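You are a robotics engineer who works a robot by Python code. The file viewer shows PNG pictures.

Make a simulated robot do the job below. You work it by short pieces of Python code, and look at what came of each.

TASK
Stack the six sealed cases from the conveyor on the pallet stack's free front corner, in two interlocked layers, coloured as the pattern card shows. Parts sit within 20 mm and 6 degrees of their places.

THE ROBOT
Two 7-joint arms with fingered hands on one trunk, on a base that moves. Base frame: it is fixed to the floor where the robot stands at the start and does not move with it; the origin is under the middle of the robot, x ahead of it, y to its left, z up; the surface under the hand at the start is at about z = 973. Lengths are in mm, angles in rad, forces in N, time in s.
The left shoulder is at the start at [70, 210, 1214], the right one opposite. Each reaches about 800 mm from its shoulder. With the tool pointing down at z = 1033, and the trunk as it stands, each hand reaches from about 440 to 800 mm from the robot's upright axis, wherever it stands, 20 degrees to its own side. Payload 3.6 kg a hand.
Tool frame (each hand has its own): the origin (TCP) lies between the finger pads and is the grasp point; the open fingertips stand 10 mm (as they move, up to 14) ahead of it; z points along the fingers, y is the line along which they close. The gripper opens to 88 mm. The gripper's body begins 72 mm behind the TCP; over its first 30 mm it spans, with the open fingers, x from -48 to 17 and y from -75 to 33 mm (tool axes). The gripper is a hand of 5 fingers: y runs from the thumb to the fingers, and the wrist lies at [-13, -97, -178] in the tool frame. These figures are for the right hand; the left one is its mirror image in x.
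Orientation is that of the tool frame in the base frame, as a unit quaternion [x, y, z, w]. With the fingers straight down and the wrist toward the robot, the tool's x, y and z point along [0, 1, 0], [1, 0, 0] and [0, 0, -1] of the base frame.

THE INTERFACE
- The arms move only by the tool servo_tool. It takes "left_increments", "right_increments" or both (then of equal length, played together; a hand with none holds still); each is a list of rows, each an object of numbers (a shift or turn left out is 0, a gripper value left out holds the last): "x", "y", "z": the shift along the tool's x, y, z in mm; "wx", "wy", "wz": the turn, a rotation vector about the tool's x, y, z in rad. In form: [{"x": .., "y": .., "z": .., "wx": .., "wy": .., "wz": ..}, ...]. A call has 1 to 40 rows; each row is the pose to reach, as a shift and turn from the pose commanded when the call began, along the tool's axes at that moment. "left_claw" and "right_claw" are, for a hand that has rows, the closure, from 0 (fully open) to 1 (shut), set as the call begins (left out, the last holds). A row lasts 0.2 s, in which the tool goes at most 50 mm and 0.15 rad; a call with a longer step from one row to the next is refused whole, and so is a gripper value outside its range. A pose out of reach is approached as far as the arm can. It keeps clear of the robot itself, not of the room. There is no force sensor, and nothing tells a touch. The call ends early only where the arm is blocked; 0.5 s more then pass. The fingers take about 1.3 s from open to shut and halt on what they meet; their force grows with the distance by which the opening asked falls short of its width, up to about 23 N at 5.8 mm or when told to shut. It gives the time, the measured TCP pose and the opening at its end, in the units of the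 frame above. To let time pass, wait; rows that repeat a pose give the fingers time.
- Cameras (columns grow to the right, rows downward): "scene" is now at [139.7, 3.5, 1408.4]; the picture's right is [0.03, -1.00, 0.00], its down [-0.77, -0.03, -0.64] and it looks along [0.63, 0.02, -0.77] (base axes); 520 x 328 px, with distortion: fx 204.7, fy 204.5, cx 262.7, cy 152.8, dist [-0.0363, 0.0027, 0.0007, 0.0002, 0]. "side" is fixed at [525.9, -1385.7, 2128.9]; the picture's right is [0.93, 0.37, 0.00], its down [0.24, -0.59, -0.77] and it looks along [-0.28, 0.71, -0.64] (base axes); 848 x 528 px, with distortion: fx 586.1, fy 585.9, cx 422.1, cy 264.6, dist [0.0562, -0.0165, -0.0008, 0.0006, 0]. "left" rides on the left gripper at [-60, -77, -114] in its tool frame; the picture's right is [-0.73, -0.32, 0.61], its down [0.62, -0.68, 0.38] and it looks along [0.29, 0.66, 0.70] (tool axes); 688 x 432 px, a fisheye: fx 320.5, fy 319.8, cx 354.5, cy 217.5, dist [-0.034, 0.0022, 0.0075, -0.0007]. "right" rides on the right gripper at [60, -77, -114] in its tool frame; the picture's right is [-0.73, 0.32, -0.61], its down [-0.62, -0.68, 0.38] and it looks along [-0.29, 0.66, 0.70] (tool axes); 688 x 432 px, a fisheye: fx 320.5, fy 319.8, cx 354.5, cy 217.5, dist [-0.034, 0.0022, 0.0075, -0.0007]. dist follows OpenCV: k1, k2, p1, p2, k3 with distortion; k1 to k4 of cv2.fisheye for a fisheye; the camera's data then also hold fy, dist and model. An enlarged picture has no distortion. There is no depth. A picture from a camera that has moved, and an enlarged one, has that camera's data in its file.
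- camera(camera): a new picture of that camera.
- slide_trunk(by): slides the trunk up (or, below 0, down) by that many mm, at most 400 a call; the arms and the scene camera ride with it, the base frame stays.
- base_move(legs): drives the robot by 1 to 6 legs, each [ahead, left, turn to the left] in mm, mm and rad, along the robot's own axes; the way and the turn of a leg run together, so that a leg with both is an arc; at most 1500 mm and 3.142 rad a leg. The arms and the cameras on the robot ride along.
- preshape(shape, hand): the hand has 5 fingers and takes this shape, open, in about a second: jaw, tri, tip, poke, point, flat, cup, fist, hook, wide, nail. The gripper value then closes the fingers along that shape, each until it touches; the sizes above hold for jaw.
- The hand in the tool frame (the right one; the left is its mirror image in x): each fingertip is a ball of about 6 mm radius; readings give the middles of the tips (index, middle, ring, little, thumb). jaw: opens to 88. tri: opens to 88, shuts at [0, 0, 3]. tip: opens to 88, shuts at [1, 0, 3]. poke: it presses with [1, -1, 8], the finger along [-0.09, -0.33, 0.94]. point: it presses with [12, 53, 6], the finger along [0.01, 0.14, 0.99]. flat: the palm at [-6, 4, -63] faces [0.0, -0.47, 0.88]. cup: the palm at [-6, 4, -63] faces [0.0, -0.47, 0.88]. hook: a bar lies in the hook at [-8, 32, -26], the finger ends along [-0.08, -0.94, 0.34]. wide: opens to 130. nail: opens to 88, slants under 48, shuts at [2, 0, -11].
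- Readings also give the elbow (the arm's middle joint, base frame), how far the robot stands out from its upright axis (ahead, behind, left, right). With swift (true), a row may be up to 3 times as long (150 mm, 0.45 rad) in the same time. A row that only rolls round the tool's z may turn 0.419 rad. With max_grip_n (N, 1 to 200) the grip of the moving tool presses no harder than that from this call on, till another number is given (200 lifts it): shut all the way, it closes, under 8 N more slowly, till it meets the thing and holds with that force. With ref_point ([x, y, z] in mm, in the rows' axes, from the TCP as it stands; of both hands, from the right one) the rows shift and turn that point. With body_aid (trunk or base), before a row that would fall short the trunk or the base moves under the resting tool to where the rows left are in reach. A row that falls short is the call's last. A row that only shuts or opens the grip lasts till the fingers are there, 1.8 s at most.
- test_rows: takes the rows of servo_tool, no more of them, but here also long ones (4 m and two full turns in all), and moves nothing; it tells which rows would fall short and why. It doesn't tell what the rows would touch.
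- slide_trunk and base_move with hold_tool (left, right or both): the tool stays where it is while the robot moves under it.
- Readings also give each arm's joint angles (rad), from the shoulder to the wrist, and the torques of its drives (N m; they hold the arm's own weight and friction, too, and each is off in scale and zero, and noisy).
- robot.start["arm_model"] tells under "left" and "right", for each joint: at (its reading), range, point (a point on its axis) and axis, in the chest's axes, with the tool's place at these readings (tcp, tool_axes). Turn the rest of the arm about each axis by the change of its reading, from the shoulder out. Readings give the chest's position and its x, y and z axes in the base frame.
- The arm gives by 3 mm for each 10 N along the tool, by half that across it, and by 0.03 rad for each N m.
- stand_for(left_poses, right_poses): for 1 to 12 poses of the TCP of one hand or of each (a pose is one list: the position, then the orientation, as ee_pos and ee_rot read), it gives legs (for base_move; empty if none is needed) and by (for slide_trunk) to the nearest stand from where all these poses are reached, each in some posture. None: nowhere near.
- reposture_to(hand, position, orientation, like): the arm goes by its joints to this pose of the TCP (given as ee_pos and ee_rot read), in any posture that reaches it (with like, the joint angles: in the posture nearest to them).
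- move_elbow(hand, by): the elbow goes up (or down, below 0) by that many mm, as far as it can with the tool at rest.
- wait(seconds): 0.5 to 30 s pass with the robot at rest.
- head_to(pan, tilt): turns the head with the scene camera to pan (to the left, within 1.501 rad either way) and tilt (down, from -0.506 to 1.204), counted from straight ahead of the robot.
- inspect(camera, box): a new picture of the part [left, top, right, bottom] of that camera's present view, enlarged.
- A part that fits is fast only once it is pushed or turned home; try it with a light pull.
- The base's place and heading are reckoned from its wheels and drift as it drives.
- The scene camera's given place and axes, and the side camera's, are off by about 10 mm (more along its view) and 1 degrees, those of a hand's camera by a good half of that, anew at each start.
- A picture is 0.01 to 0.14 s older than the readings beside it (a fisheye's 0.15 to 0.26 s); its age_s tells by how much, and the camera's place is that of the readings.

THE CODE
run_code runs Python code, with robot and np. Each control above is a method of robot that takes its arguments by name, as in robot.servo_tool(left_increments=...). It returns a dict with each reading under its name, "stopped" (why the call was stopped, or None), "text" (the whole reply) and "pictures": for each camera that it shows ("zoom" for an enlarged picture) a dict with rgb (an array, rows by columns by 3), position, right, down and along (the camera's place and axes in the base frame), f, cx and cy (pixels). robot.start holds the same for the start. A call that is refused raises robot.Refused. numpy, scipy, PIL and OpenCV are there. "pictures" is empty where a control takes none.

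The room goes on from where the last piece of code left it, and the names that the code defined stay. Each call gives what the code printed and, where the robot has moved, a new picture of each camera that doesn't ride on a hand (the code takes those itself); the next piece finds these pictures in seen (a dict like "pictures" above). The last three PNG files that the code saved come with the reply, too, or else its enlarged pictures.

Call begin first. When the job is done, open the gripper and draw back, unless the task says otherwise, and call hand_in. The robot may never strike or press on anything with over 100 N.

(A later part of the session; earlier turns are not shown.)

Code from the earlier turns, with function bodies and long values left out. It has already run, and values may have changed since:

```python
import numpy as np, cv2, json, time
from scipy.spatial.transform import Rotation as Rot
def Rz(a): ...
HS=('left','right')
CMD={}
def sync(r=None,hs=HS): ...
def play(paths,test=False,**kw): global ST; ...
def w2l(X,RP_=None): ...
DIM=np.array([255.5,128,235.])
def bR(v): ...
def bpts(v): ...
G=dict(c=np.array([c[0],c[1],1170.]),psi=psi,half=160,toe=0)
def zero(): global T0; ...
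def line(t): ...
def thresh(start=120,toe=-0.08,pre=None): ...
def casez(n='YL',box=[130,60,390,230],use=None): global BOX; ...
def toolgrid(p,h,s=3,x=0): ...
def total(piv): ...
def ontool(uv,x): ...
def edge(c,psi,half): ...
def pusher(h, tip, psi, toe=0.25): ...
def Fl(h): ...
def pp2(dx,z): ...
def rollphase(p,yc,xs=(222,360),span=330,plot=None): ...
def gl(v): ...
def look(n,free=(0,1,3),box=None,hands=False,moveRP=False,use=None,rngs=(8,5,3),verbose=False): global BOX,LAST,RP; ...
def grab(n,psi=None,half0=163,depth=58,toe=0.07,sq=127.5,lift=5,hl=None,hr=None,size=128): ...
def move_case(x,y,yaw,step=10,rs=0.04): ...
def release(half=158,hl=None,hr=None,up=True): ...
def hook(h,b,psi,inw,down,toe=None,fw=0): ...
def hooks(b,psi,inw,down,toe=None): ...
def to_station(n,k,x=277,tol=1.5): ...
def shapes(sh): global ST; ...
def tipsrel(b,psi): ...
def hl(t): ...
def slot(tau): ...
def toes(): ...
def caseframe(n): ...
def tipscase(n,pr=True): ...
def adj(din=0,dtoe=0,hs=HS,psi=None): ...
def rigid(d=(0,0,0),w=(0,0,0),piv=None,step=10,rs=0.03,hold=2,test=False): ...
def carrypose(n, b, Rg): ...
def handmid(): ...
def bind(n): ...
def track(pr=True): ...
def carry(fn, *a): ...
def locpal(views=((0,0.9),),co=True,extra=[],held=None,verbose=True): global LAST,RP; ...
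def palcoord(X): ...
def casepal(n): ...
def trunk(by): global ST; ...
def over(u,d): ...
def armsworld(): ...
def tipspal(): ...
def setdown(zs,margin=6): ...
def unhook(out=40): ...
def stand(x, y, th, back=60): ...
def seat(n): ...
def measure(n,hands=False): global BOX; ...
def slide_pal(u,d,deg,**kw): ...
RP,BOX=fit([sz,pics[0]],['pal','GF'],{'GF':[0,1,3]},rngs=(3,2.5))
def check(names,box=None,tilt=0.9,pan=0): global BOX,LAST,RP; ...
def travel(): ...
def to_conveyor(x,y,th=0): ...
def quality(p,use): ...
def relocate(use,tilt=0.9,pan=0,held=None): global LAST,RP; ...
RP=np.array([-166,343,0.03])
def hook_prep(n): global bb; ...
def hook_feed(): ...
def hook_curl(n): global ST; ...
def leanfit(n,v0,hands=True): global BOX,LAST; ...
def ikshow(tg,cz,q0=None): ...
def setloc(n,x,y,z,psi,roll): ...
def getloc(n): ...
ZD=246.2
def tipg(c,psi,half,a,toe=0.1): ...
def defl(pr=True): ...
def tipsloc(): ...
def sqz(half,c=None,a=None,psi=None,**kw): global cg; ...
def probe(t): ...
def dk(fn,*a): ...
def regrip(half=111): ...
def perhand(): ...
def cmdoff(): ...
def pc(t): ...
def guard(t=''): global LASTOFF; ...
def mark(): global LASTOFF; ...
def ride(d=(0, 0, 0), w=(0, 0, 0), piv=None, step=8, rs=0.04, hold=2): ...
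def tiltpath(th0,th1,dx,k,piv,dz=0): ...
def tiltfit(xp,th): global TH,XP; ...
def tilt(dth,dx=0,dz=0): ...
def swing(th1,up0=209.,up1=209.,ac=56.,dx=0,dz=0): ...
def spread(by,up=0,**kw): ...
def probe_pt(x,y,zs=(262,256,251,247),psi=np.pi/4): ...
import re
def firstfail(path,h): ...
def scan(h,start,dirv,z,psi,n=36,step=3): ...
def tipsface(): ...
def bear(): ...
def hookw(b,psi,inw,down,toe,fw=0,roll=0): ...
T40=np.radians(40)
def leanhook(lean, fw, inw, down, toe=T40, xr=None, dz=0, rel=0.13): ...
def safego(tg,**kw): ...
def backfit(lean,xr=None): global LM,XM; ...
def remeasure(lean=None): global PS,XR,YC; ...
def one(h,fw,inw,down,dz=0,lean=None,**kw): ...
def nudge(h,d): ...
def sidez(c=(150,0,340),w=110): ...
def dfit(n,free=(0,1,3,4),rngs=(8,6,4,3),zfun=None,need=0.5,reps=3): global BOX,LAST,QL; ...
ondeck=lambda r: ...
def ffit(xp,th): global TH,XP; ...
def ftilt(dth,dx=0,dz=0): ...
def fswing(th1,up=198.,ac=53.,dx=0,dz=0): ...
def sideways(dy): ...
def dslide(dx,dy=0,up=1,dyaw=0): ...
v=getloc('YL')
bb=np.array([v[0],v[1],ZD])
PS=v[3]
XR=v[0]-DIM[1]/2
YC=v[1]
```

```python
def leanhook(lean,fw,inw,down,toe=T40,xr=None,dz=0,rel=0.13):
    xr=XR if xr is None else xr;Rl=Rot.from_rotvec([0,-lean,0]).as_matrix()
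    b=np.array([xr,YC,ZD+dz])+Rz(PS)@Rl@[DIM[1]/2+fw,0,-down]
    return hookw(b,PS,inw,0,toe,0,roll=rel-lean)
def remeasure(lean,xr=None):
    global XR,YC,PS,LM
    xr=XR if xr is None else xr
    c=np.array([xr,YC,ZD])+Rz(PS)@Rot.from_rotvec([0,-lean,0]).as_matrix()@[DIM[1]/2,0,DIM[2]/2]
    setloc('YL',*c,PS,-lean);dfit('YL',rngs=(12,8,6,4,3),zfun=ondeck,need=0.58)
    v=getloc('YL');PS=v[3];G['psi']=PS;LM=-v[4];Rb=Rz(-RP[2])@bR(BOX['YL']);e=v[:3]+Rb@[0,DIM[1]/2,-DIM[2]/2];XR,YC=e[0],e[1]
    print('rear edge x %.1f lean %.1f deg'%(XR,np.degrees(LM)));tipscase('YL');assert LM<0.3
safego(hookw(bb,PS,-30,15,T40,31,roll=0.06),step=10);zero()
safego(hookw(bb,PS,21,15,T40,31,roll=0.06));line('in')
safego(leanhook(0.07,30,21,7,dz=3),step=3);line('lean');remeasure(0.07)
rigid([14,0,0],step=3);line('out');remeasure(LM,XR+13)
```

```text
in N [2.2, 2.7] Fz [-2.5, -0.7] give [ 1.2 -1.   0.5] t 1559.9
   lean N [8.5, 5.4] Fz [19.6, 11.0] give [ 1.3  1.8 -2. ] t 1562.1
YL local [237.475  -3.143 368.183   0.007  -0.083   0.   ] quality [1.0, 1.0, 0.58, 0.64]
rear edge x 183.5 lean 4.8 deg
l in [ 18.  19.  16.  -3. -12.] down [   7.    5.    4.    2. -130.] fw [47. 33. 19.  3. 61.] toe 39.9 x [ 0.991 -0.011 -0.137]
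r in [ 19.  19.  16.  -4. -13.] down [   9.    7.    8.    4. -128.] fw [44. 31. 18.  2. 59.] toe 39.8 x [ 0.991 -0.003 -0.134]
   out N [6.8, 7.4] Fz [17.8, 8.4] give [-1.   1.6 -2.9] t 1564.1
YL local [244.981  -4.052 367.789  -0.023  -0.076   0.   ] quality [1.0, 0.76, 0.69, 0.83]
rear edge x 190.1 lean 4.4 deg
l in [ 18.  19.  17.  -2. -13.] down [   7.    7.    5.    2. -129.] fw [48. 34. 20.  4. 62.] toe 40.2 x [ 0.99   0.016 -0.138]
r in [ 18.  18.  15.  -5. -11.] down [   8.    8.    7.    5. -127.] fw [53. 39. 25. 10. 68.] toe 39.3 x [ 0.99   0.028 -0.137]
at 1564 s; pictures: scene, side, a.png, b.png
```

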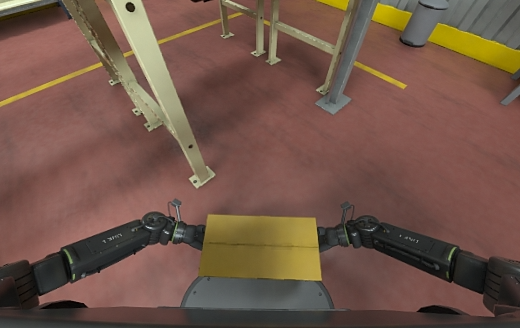

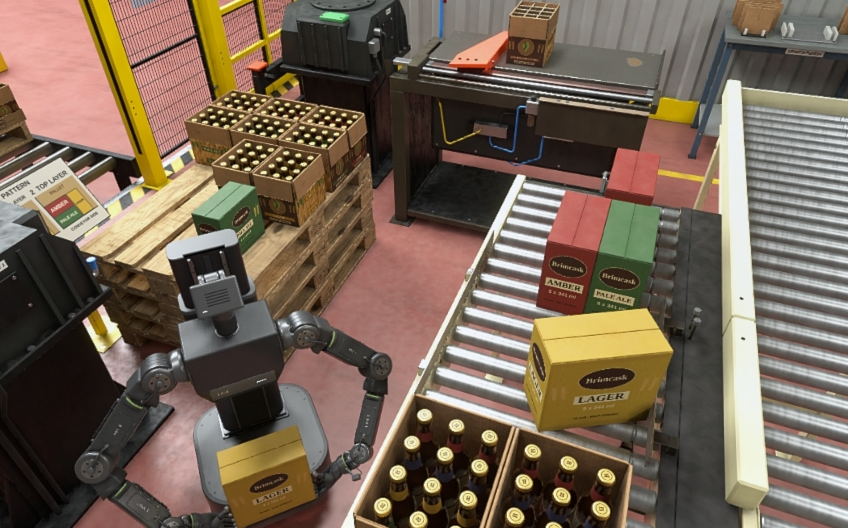

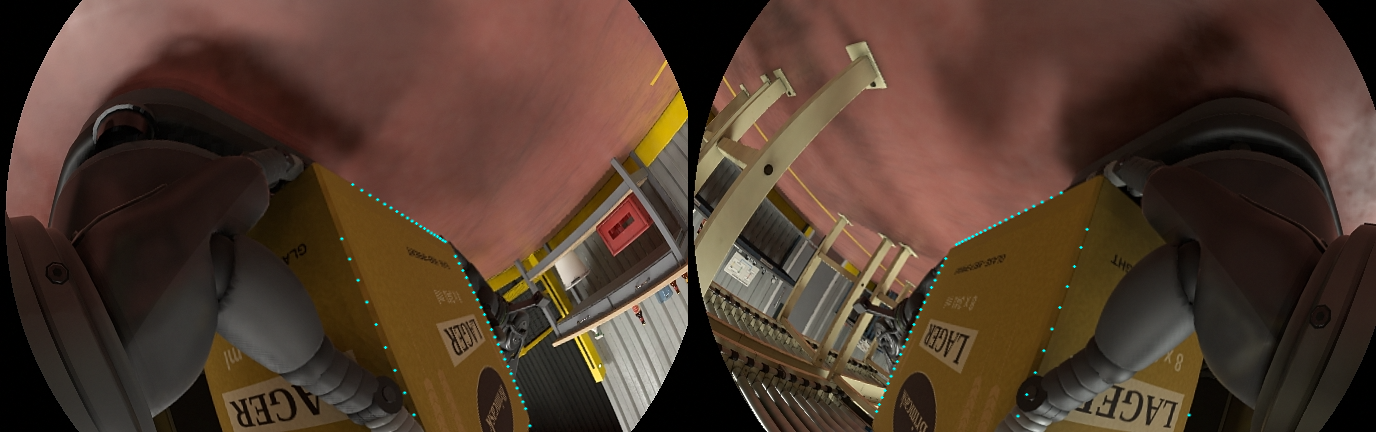

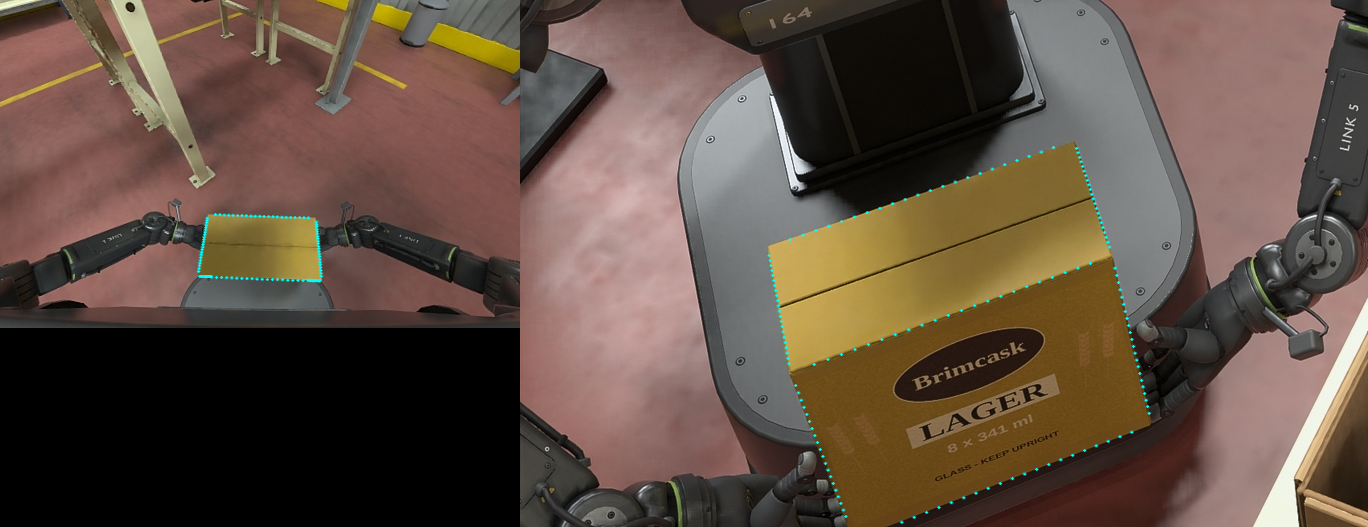

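```python
ZC={'left':-1.2,'right':1.2};OTH={'left':'right','right':'left'}
def fwnow(h): return tipscase('YL',pr=False)[h][1,0]
def H(h,lean,fw,inw,down,dz=0): return leanhook(lean,fw,inw,down,dz=dz+ZC[h])[h]
def load(h,lean):
    o=OTH[h];fh,fo=fwnow(h),fwnow(o)
    safego({h:H(h,lean,fh,22,7,4),o:H(o,lean,fo,20,14)},step=2.5);line('load '+h);remeasure(lean)
def advance(h,adv,fw_other):
    global XR,YC,PS
    o=OTH[h];sg=1 if h=='left' else -1;piv=np.array([XR,YC,ZD])+Rz(PS)@[0,-sg*DIM[0]/2,0];dy=-sg*adv/234.
    Rr=Rz(dy);tg={h:(piv+Rr@(CMD[h][0]-piv),Rr@CMD[h][1])}
    e=piv+Rr@(np.array([XR,YC,ZD])-piv);XR,YC,PS=e[0],e[1],PS+dy
    tg[o]=H(o,LM,fw_other,20,14);safego(tg,step=3);line('advance '+h);remeasure(LM)
load('left',0.15)
advance('left',15,29)
```

```text
load left N [9.6, 3.5] Fz [23.1, -1.0] give [ 1.2  0.7 -2.3] t 1566.1
YL local [241.328  -4.186 370.619  -0.032  -0.131   0.   ] quality [0.98, 0.33, 0.56, 0.78]
rear edge x 193.2 lean 7.5 deg
l in [ 17.  19.  16.  -4. -12.] down [   8.    7.    6.    2. -131.] fw [47. 32. 18.  3. 56.] toe 39.6 x [ 0.994  0.009 -0.109]
r in [ 21.  21.  17.  -1. -11.] down [  12.   10.   10.    6. -125.] fw [51. 37. 23.  9. 63.] toe 39.9 x [ 0.994  0.015 -0.112]
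   advance left N [9.3, 2.1] Fz [22.6, -0.1] give [ 1.1  2.  -3. ] t 1568.4
YL local [247.317  -8.165 370.618  -0.1    -0.131   0.   ] quality [0.98, 0.94, 0.82, 0.77]
rear edge x 199.4 lean 7.5 deg
l in [ 17.  18.  15.  -4. -14.] down [   6.    7.    5.    2. -131.] fw [48. 33. 19.  3. 56.] toe 40.0 x [ 0.995  0.009 -0.104]
r in [ 19.  20.  15.  -3. -12.] down [  16.   14.   14.   10. -121.] fw [47. 33. 18.  4. 60.] toe 39.7 x [ 0.992  0.008 -0.126]
at 1568 s; pictures: scene, side, a.png, b.png
```

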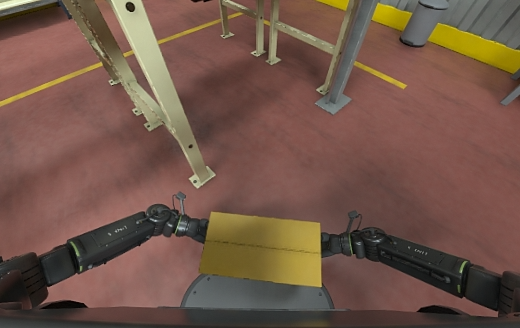

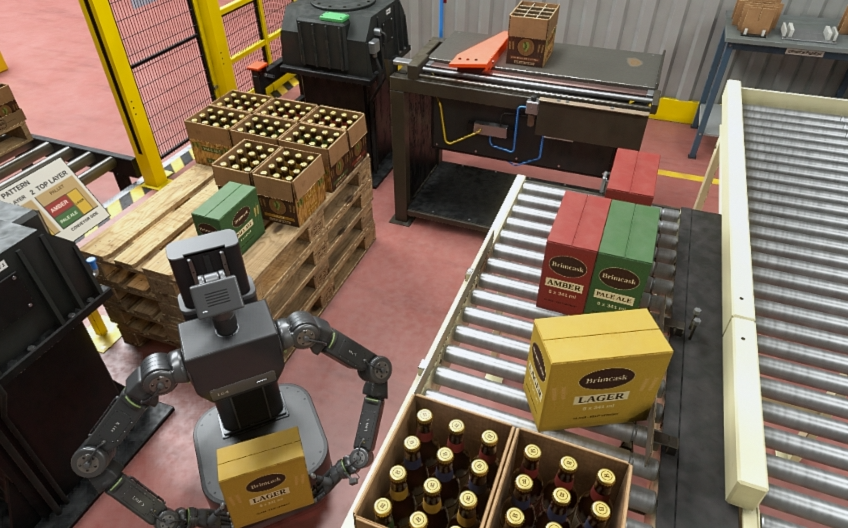

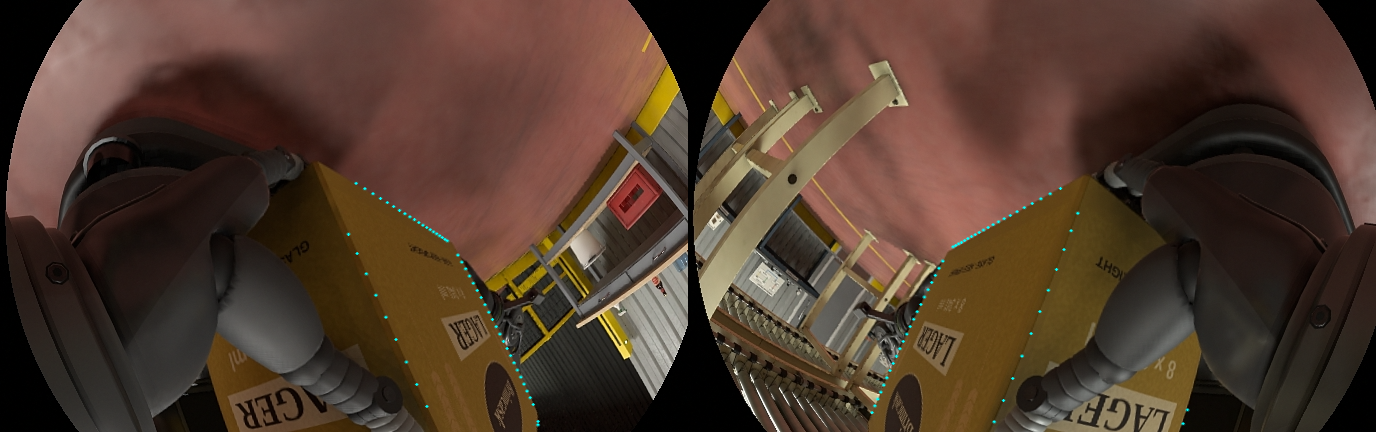

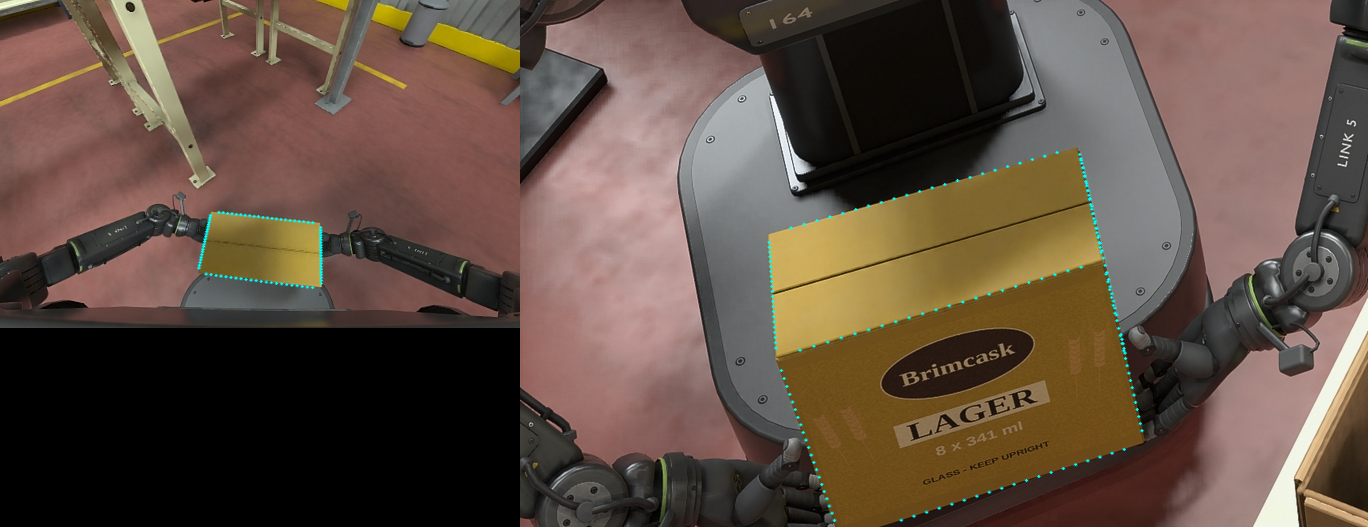

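```python
def fwnow(h): return tipscase('YL',pr=False)[h][1,0]-2.5
load('right',0.16)
advance('right',14,15)
advance('right',13,3)
```

```text
load right N [4.1, 6.9] Fz [-2.6, 23.9] give [ 1.9  2.  -2. ] t 1570.6
YL local [249.434  -4.848 370.555  -0.112  -0.129   0.   ] quality [0.43, 0.47, 0.7, 0.32]
Traceback (most recent call last):
  File "code138", line 2, in <module>
    load('right',0.16)
    ~~~~^^^^^^^^^^^^^^
  File "code137", line 6, in load
    safego({h:H(h,lean,fh,22,7,4),o:H(o,lean,fo,20,14)},step=2.5);line('load '+h);remeasure(lean)
                                                                                  ~~~~~~~~~^^^^^^
  File "code136", line 9, in remeasure
    setloc('YL',*c,PS,-lean);dfit('YL',rngs=(12,8,6,4,3),zfun=ondeck,need=0.58)
                             ~~~~^^^^^^^^^^^^^^^^^^^^^^^^^^^^^^^^^^^^^^^^^^^^^^
  File "code127", line 13, in dfit
    assert np.nanmean(QL)>need,'poor fit'
           ^^^^^^^^^^^^^^^^^^^
AssertionError: poor fit
at 1571 s; pictures: scene, side, a.png, b.png
```

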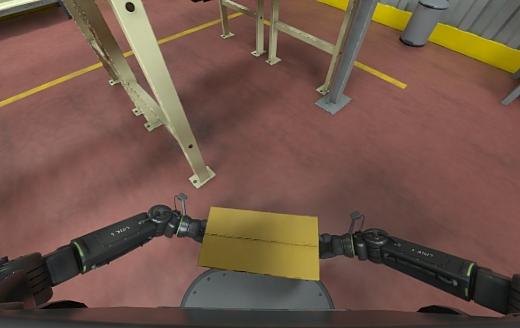

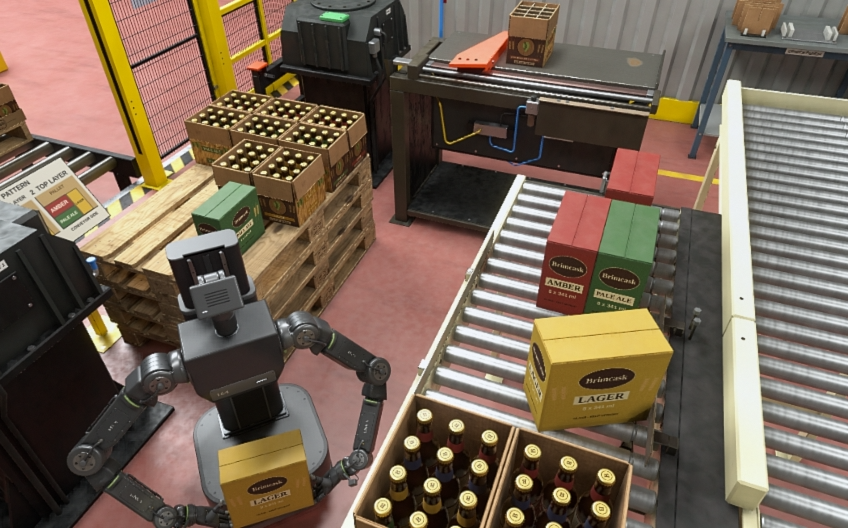

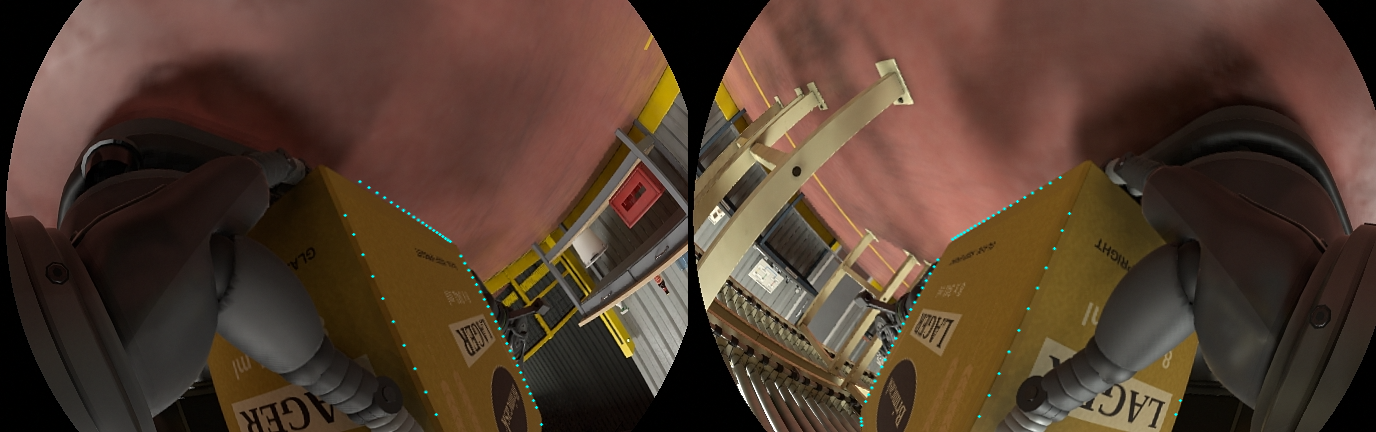

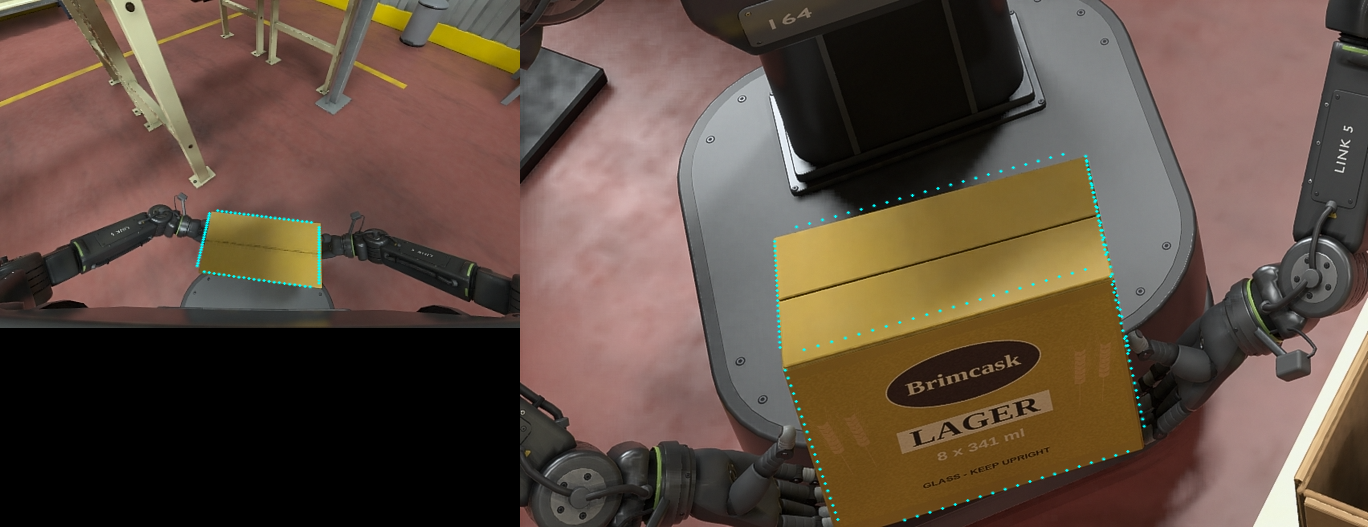

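```python
ST=robot.wait(seconds=0.6);line('settled');pc('settled')
setloc('YL',253,-4,369,-0.1,-0.09);dfit('YL',free=range(6),rngs=(12,8,6,4,3),need=0);tipscase('YL')
q=np.array([w2l(x) for x in bpts(BOX['YL'])]);print(q[np.argsort(q[:,2])[:4]].round())
```

```text
settled N [3.3, 6.4] Fz [2.5, 24.2] give [ 2.2  2.1 -2.2] t 1571.8
    settled l real [-0.7  0.6 -0.1] mine [-2.4  0.9 -1. ] | r real [-0.8  4.9  5.2] mine [-1.4  5.7  5.4] N [3.3, 6.4] t 1571.8
YL local [252.573  -8.348 374.579  -0.102  -0.101   0.026] quality [1.0, 0.55, 0.74, 0.91]
l in [ 16.  18.  15.  -4. -11.] down [  13.   12.   11.    8. -127.] fw [45. 31. 17.  1. 50.] toe 38.5 x [ 0.997  0.004 -0.074]
r in [ 19.  20.  17.  -3. -15.] down [  11.    9.    9.    7. -127.] fw [44. 29. 16.  0. 50.] toe 40.8 x [ 0.998  0.014 -0.066]
[[ 214.  120.  248.]
 [ 188. -133.  255.]
 [ 340.  108.  261.]
 [ 314. -146.  268.]]
at 1572 s; pictures: scene, side, a.png, b.png
```

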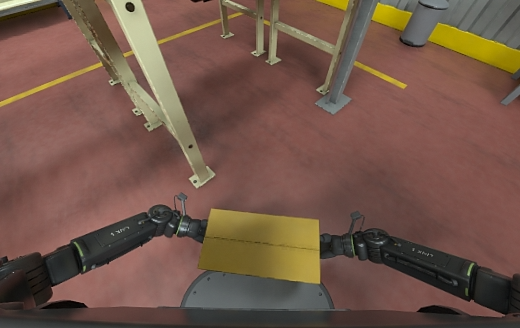

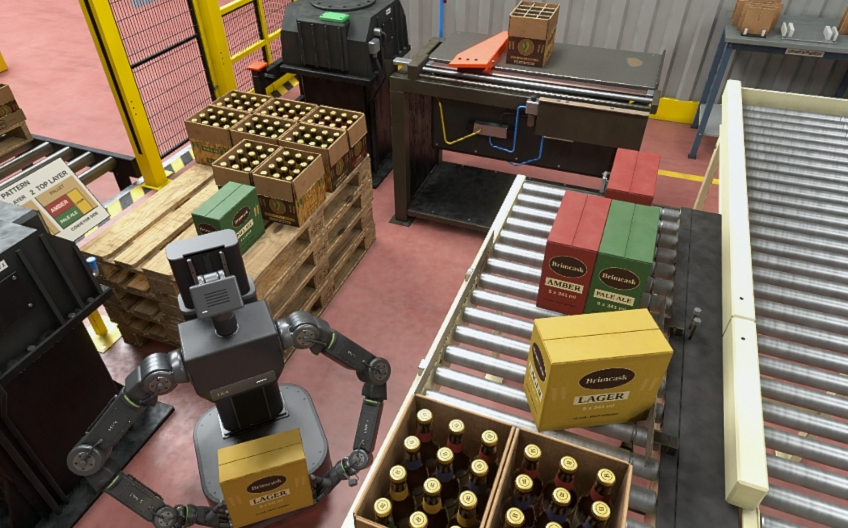

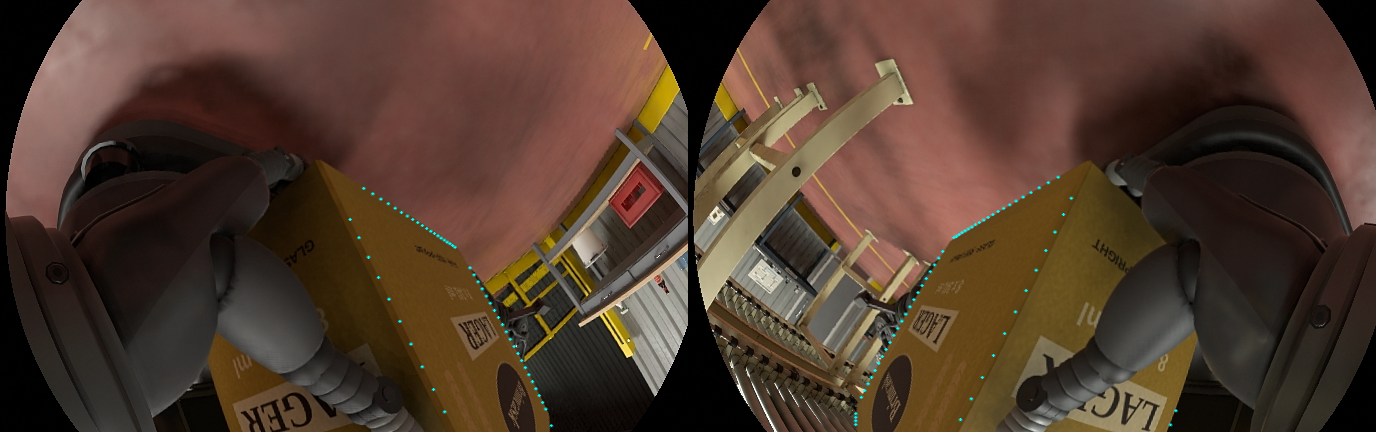

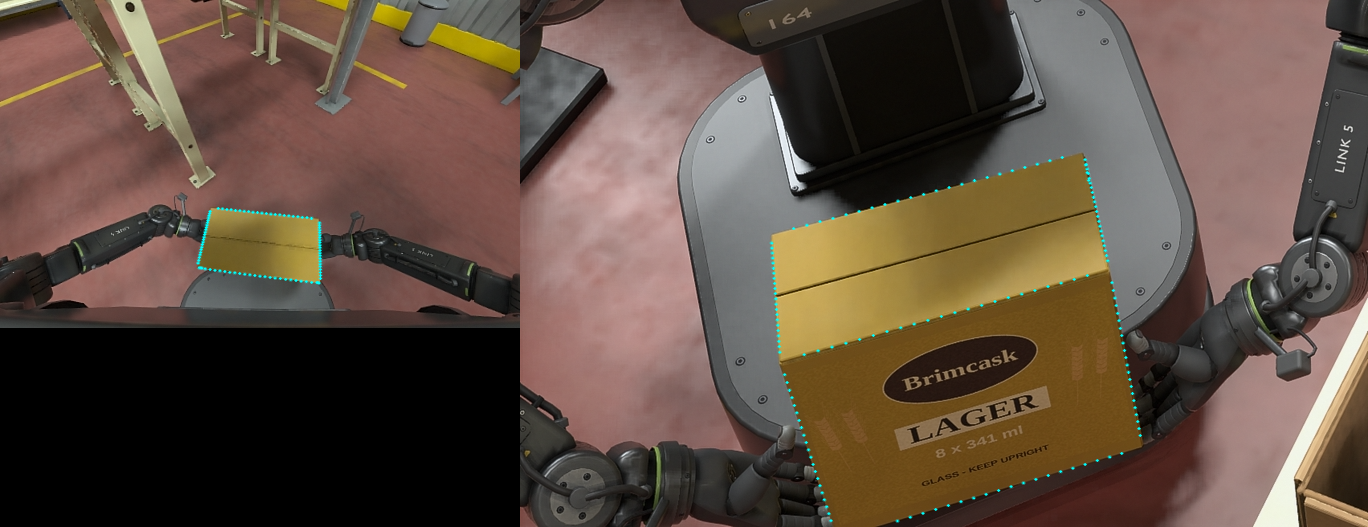

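```python
XR,YC,PS=201.0,-6.5,-0.102
def both_at(lean,inw=21):
    f={h:fwnow(h) for h in HS};safego({h:H(h,lean,f[h],inw,7,2) for h in HS},step=2.5,hold=3);line('both');remeasure(lean)
def load(h,lean):
    o=OTH[h];fh,fo=fwnow(h),fwnow(o)
    safego({h:H(h,lean,fh,22,7,3.5),o:H(o,lean,fo,20,13)},step=2.5,hold=4);line('load '+h);remeasure(lean)
both_at(0.215)
load('right',0.215)
advance('right',13,15)
```

```text
both N [6.7, 3.8] Fz [8.2, 14.0] give [ 2.1  1.9 -1.8] t 1574.7
YL local [236.245  -7.862 374.438  -0.106  -0.22    0.   ] quality [1.0, 0.15, 0.89, 0.71]
rear edge x 199.7 lean 12.6 deg
l in [ 20.  21.  18.  -1. -10.] down [  11.   10.    9.    4. -127.] fw [46. 31. 18.  2. 59.] toe 39.6 x [ 0.991  0.006 -0.134]
r in [ 15.  16.  13.  -6. -15.] down [   7.    7.    7.    4. -129.] fw [45. 31. 17.  1. 59.] toe 39.9 x [ 0.992  0.009 -0.129]
   load right N [4.4, 8.0] Fz [-0.3, 21.0] give [ 1.4  3.  -3. ] t 1577.0
YL local [238.823  -8.229 373.855  -0.111  -0.205   0.   ] quality [1.0, 0.5, 0.76, 0.68]
rear edge x 200.3 lean 11.7 deg
l in [ 19.  19.  17.   0. -13.] down [  14.   14.   13.    7. -123.] fw [43. 28. 14. -0. 54.] toe 40.0 x [ 0.993  0.007 -0.119]
r in [ 15.  17.  13.  -4. -14.] down [  10.    7.    7.    4. -129.] fw [45. 31. 17.  1. 56.] toe 39.5 x [ 0.994  0.009 -0.11 ]
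   advance right N [3.1, 6.4] Fz [-0.6, 18.4] give [ 1.4  2.3 -1.8] t 1578.7
YL local [244.789  -5.559 374.181  -0.052  -0.214   0.   ] quality [1.0, 0.94, 0.65, 0.71]
rear edge x 207.2 lean 12.3 deg
l in [ 21.  21.  19.   2. -11.] down [  16.   16.   15.    8. -121.] fw [ 30.  15.   2. -12.  44.] toe 40.1 x [ 0.99  -0.006 -0.14 ]
r in [ 15.  15.  13.  -6. -15.] down [   7.    7.    6.    2. -129.] fw [43. 31. 17.  1. 58.] toe 39.3 x [ 0.992  0.004 -0.124]
at 1579 s; pictures: scene, side, a.png, b.png
```

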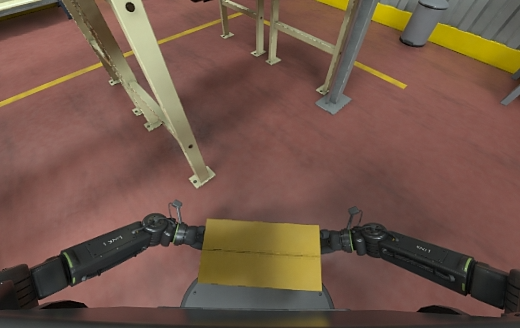

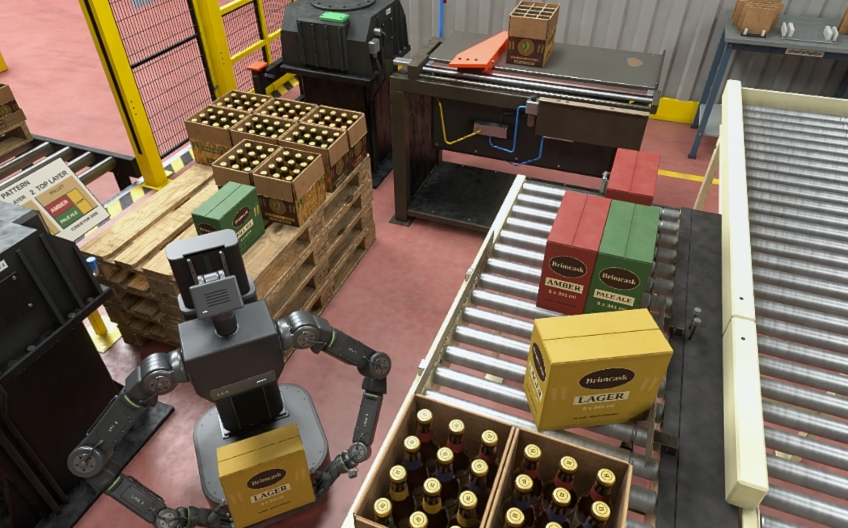

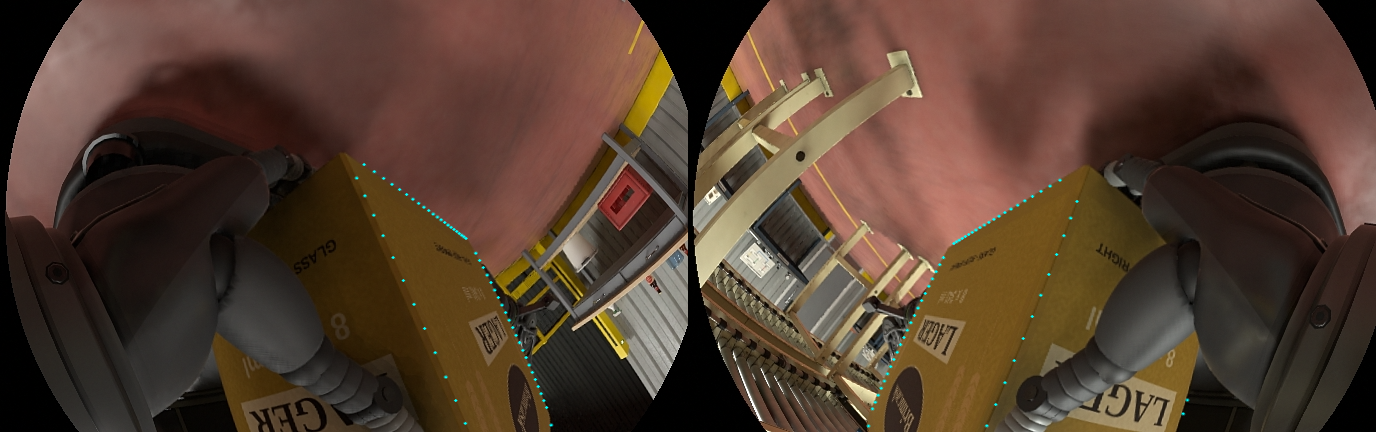

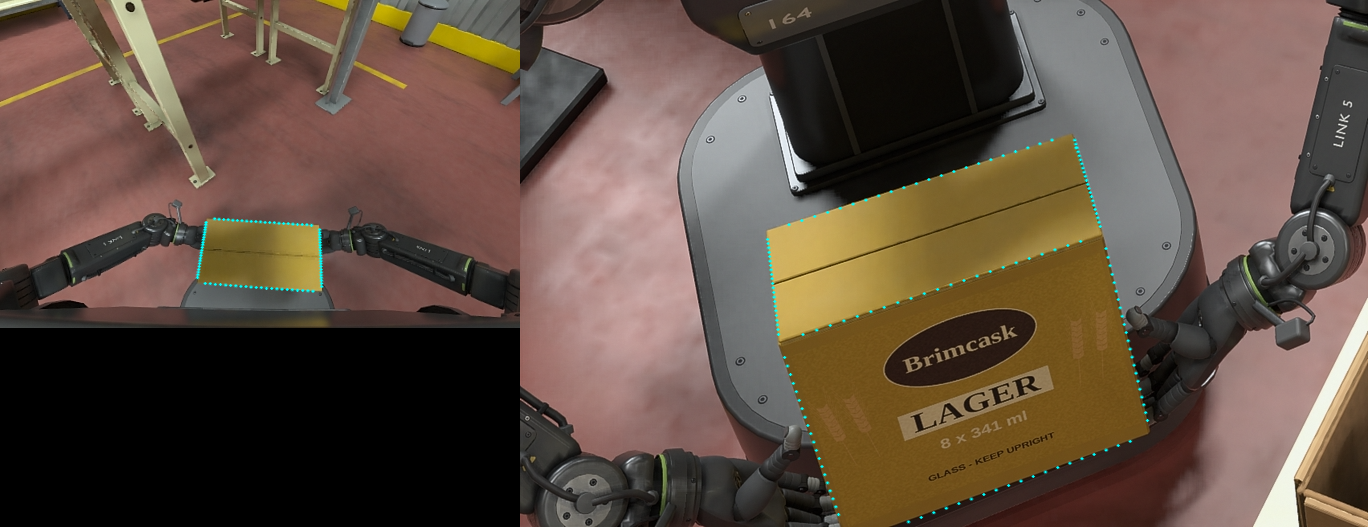

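```python
advance('right',13,4)
def fwnow(h): return tipscase('YL',pr=False)[h][1,0]-0.5
both_at(0.235)
load('left',0.24)
```

```text
advance right N [3.2, 6.9] Fz [-0.6, 20.1] give [ 0.1  2.3 -2.7] t 1580.8
YL local [252.04   -3.295 373.267  -0.005  -0.19    0.   ] quality [0.96, 0.68, 0.26, 0.86]
rear edge x 211.4 lean 10.9 deg
l in [ 20.  21.  19.  -2. -11.] down [  14.   14.   13.    9. -123.] fw [ 21.   6.  -8. -24.  31.] toe 40.2 x [ 0.994  0.01  -0.113]
r in [ 14.  15.  11.  -6. -15.] down [   8.    5.    5.    1. -130.] fw [46. 31. 18.  3. 56.] toe 39.5 x [ 0.995  0.014 -0.1  ]
   both N [5.3, 5.4] Fz [7.8, 12.5] give [ 1.2  1.7 -2.4] t 1583.0
YL local [245.221  -2.233 375.167  -0.005  -0.241   0.   ] quality [1.0, 0.93, 0.69, 0.85]
rear edge x 211.1 lean 13.8 deg
l in [ 20.  21.  17.  -2. -11.] down [  12.   10.    7.    5. -127.] fw [ 22.   7.  -7. -22.  35.] toe 39.9 x [ 0.991 -0.006 -0.136]
r in [ 17.  18.  13.  -6. -14.] down [   9.    8.    6.    3. -128.] fw [45. 31. 18.  1. 59.] toe 39.7 x [ 0.992  0.003 -0.13 ]
   load left N [8.1, 4.6] Fz [20.2, 1.6] give [ 1.1  1.5 -1.7] t 1585.0
YL local [250.422  -0.532 374.163   0.003  -0.213   0.   ] quality [1.0, 0.95, 0.86, 0.7]
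rear edge x 212.7 lean 12.2 deg
l in [ 19.  22.  17.  -2. -10.] down [   9.    7.    5.    3. -131.] fw [ 20.   6.  -7. -22.  31.] toe 39.9 x [ 0.994 -0.012 -0.105]
r in [ 17.  18.  15.  -4. -15.] down [   8.    9.    7.    4. -128.] fw [44. 29. 15.  0. 54.] toe 39.9 x [ 0.995 -0.007 -0.104]
at 1585 s; pictures: scene, side, a.png, b.png
```

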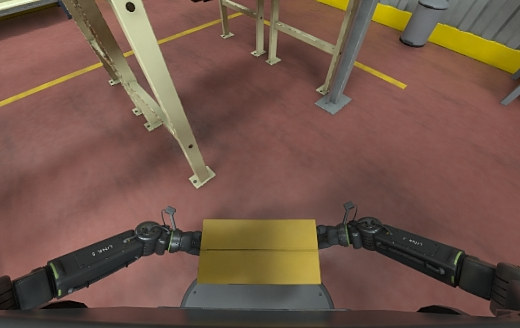

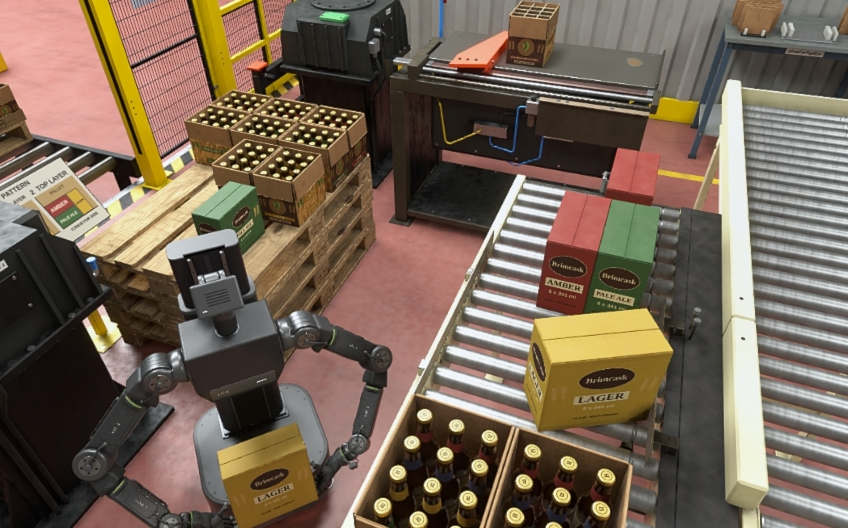

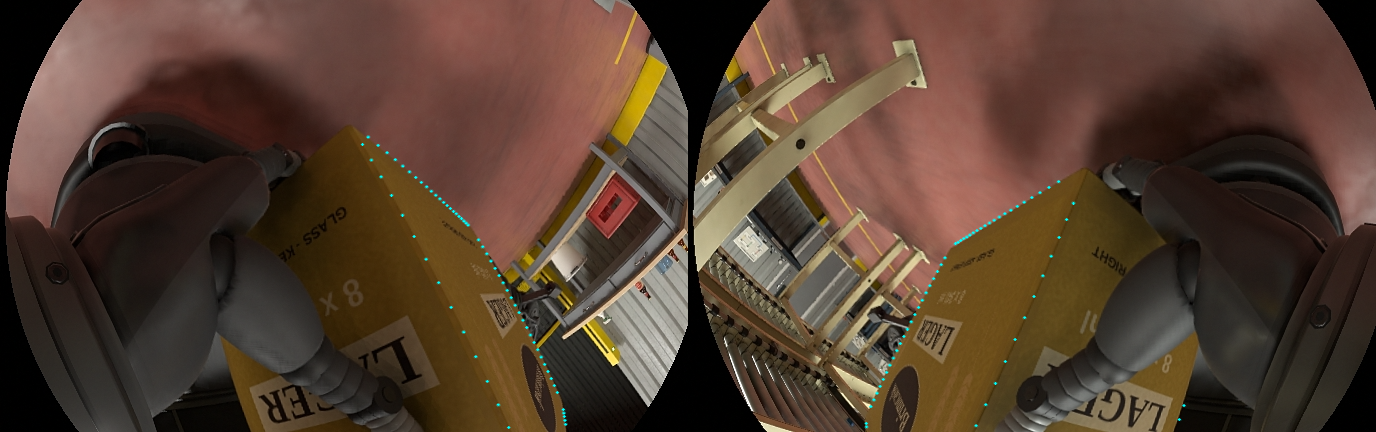

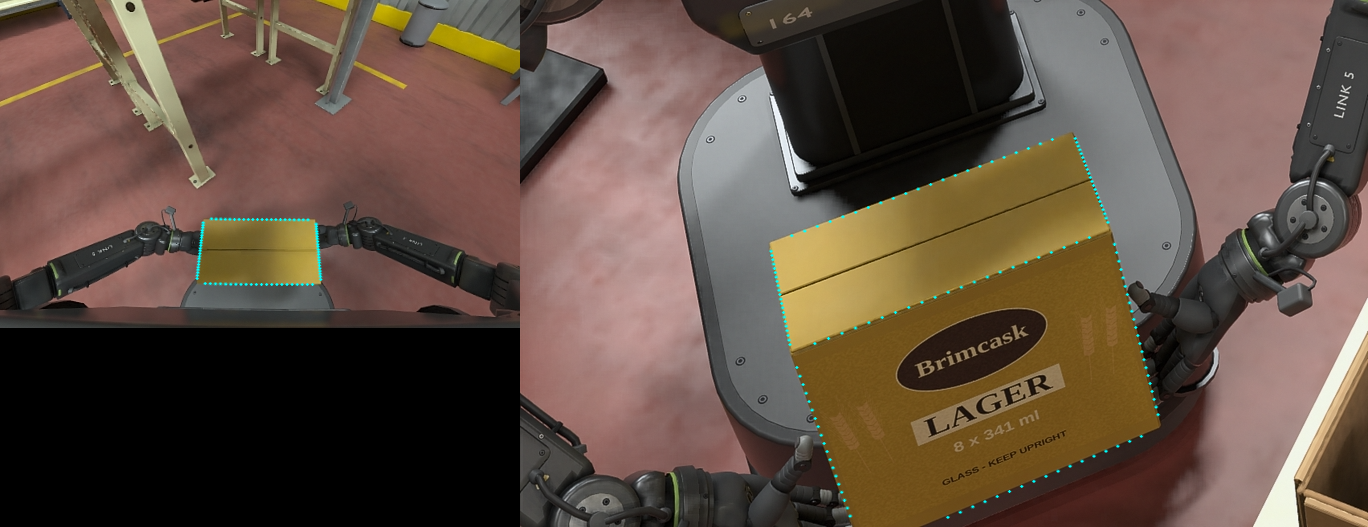

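```python
safego({'left':(CMD['left'][0]+[0,0,2.5],CMD['left'][1])},step=1,hold=4);line('left up');remeasure(0.245)
safego({'right':H('right',0.235,17,21,12)},step=2.5,hold=3);line('right back');remeasure(LM)
safego({'right':H('right',0.235,5,22,12)},step=2.5,hold=3);line('right back');remeasure(LM)
```

```text
left up N [8.1, 2.3] Fz [23.7, -2.4] give [ 0.1  1.5 -2.5] t 1587.0
YL local [244.082  -1.32  375.597   0.002  -0.254   0.   ] quality [1.0, 0.33, 0.58, 0.78]
rear edge x 211.6 lean 14.6 deg
l in [ 20.  21.  18.  -3. -11.] down [   8.    8.    5.    4. -129.] fw [ 22.   7.  -6. -22.  36.] toe 39.8 x [ 0.99  -0.009 -0.141]
r in [ 17.  19.  16.  -5. -14.] down [  15.   14.   11.    9. -122.] fw [43. 29. 15. -0. 58.] toe 39.8 x [ 0.99  -0.007 -0.138]
   right back N [8.5, 3.2] Fz [23.6, 2.3] give [ 0.6  1.9 -2. ] t 1589.0
YL local [245.214  -2.049 375.08    0.008  -0.238   0.   ] quality [1.0, 0.93, 0.62, 0.82]
rear edge x 210.8 lean 13.6 deg
l in [ 20.  20.  17.  -2. -11.] down [   7.    8.    5.    2. -130.] fw [ 23.   8.  -5. -22.  35.] toe 39.9 x [ 0.992 -0.016 -0.127]
r in [ 19.  21.  18.  -3. -12.] down [  12.   11.    9.    7. -125.] fw [ 33.  19.   5. -11.  46.] toe 39.8 x [ 0.992 -0.001 -0.125]
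   right back N [8.1, 3.8] Fz [23.7, 2.7] give [-0.2  2.  -2.9] t 1591.1
YL local [246.104  -2.823 374.801   0.012  -0.231   0.   ] quality [1.0, 0.9, 0.74, 0.68]
rear edge x 210.6 lean 13.2 deg
l in [ 19.  20.  16.  -3. -12.] down [   7.    7.    6.    2. -130.] fw [ 23.   8.  -5. -21.  35.] toe 39.9 x [ 0.993 -0.02  -0.119]
r in [ 19.  21.  18.  -1. -11.] down [  13.   11.   10.    7. -124.] fw [ 18.   3. -10. -25.  31.] toe 39.7 x [ 0.992 -0.003 -0.125]
at 1591 s; pictures: scene, side, a.png, b.png
```

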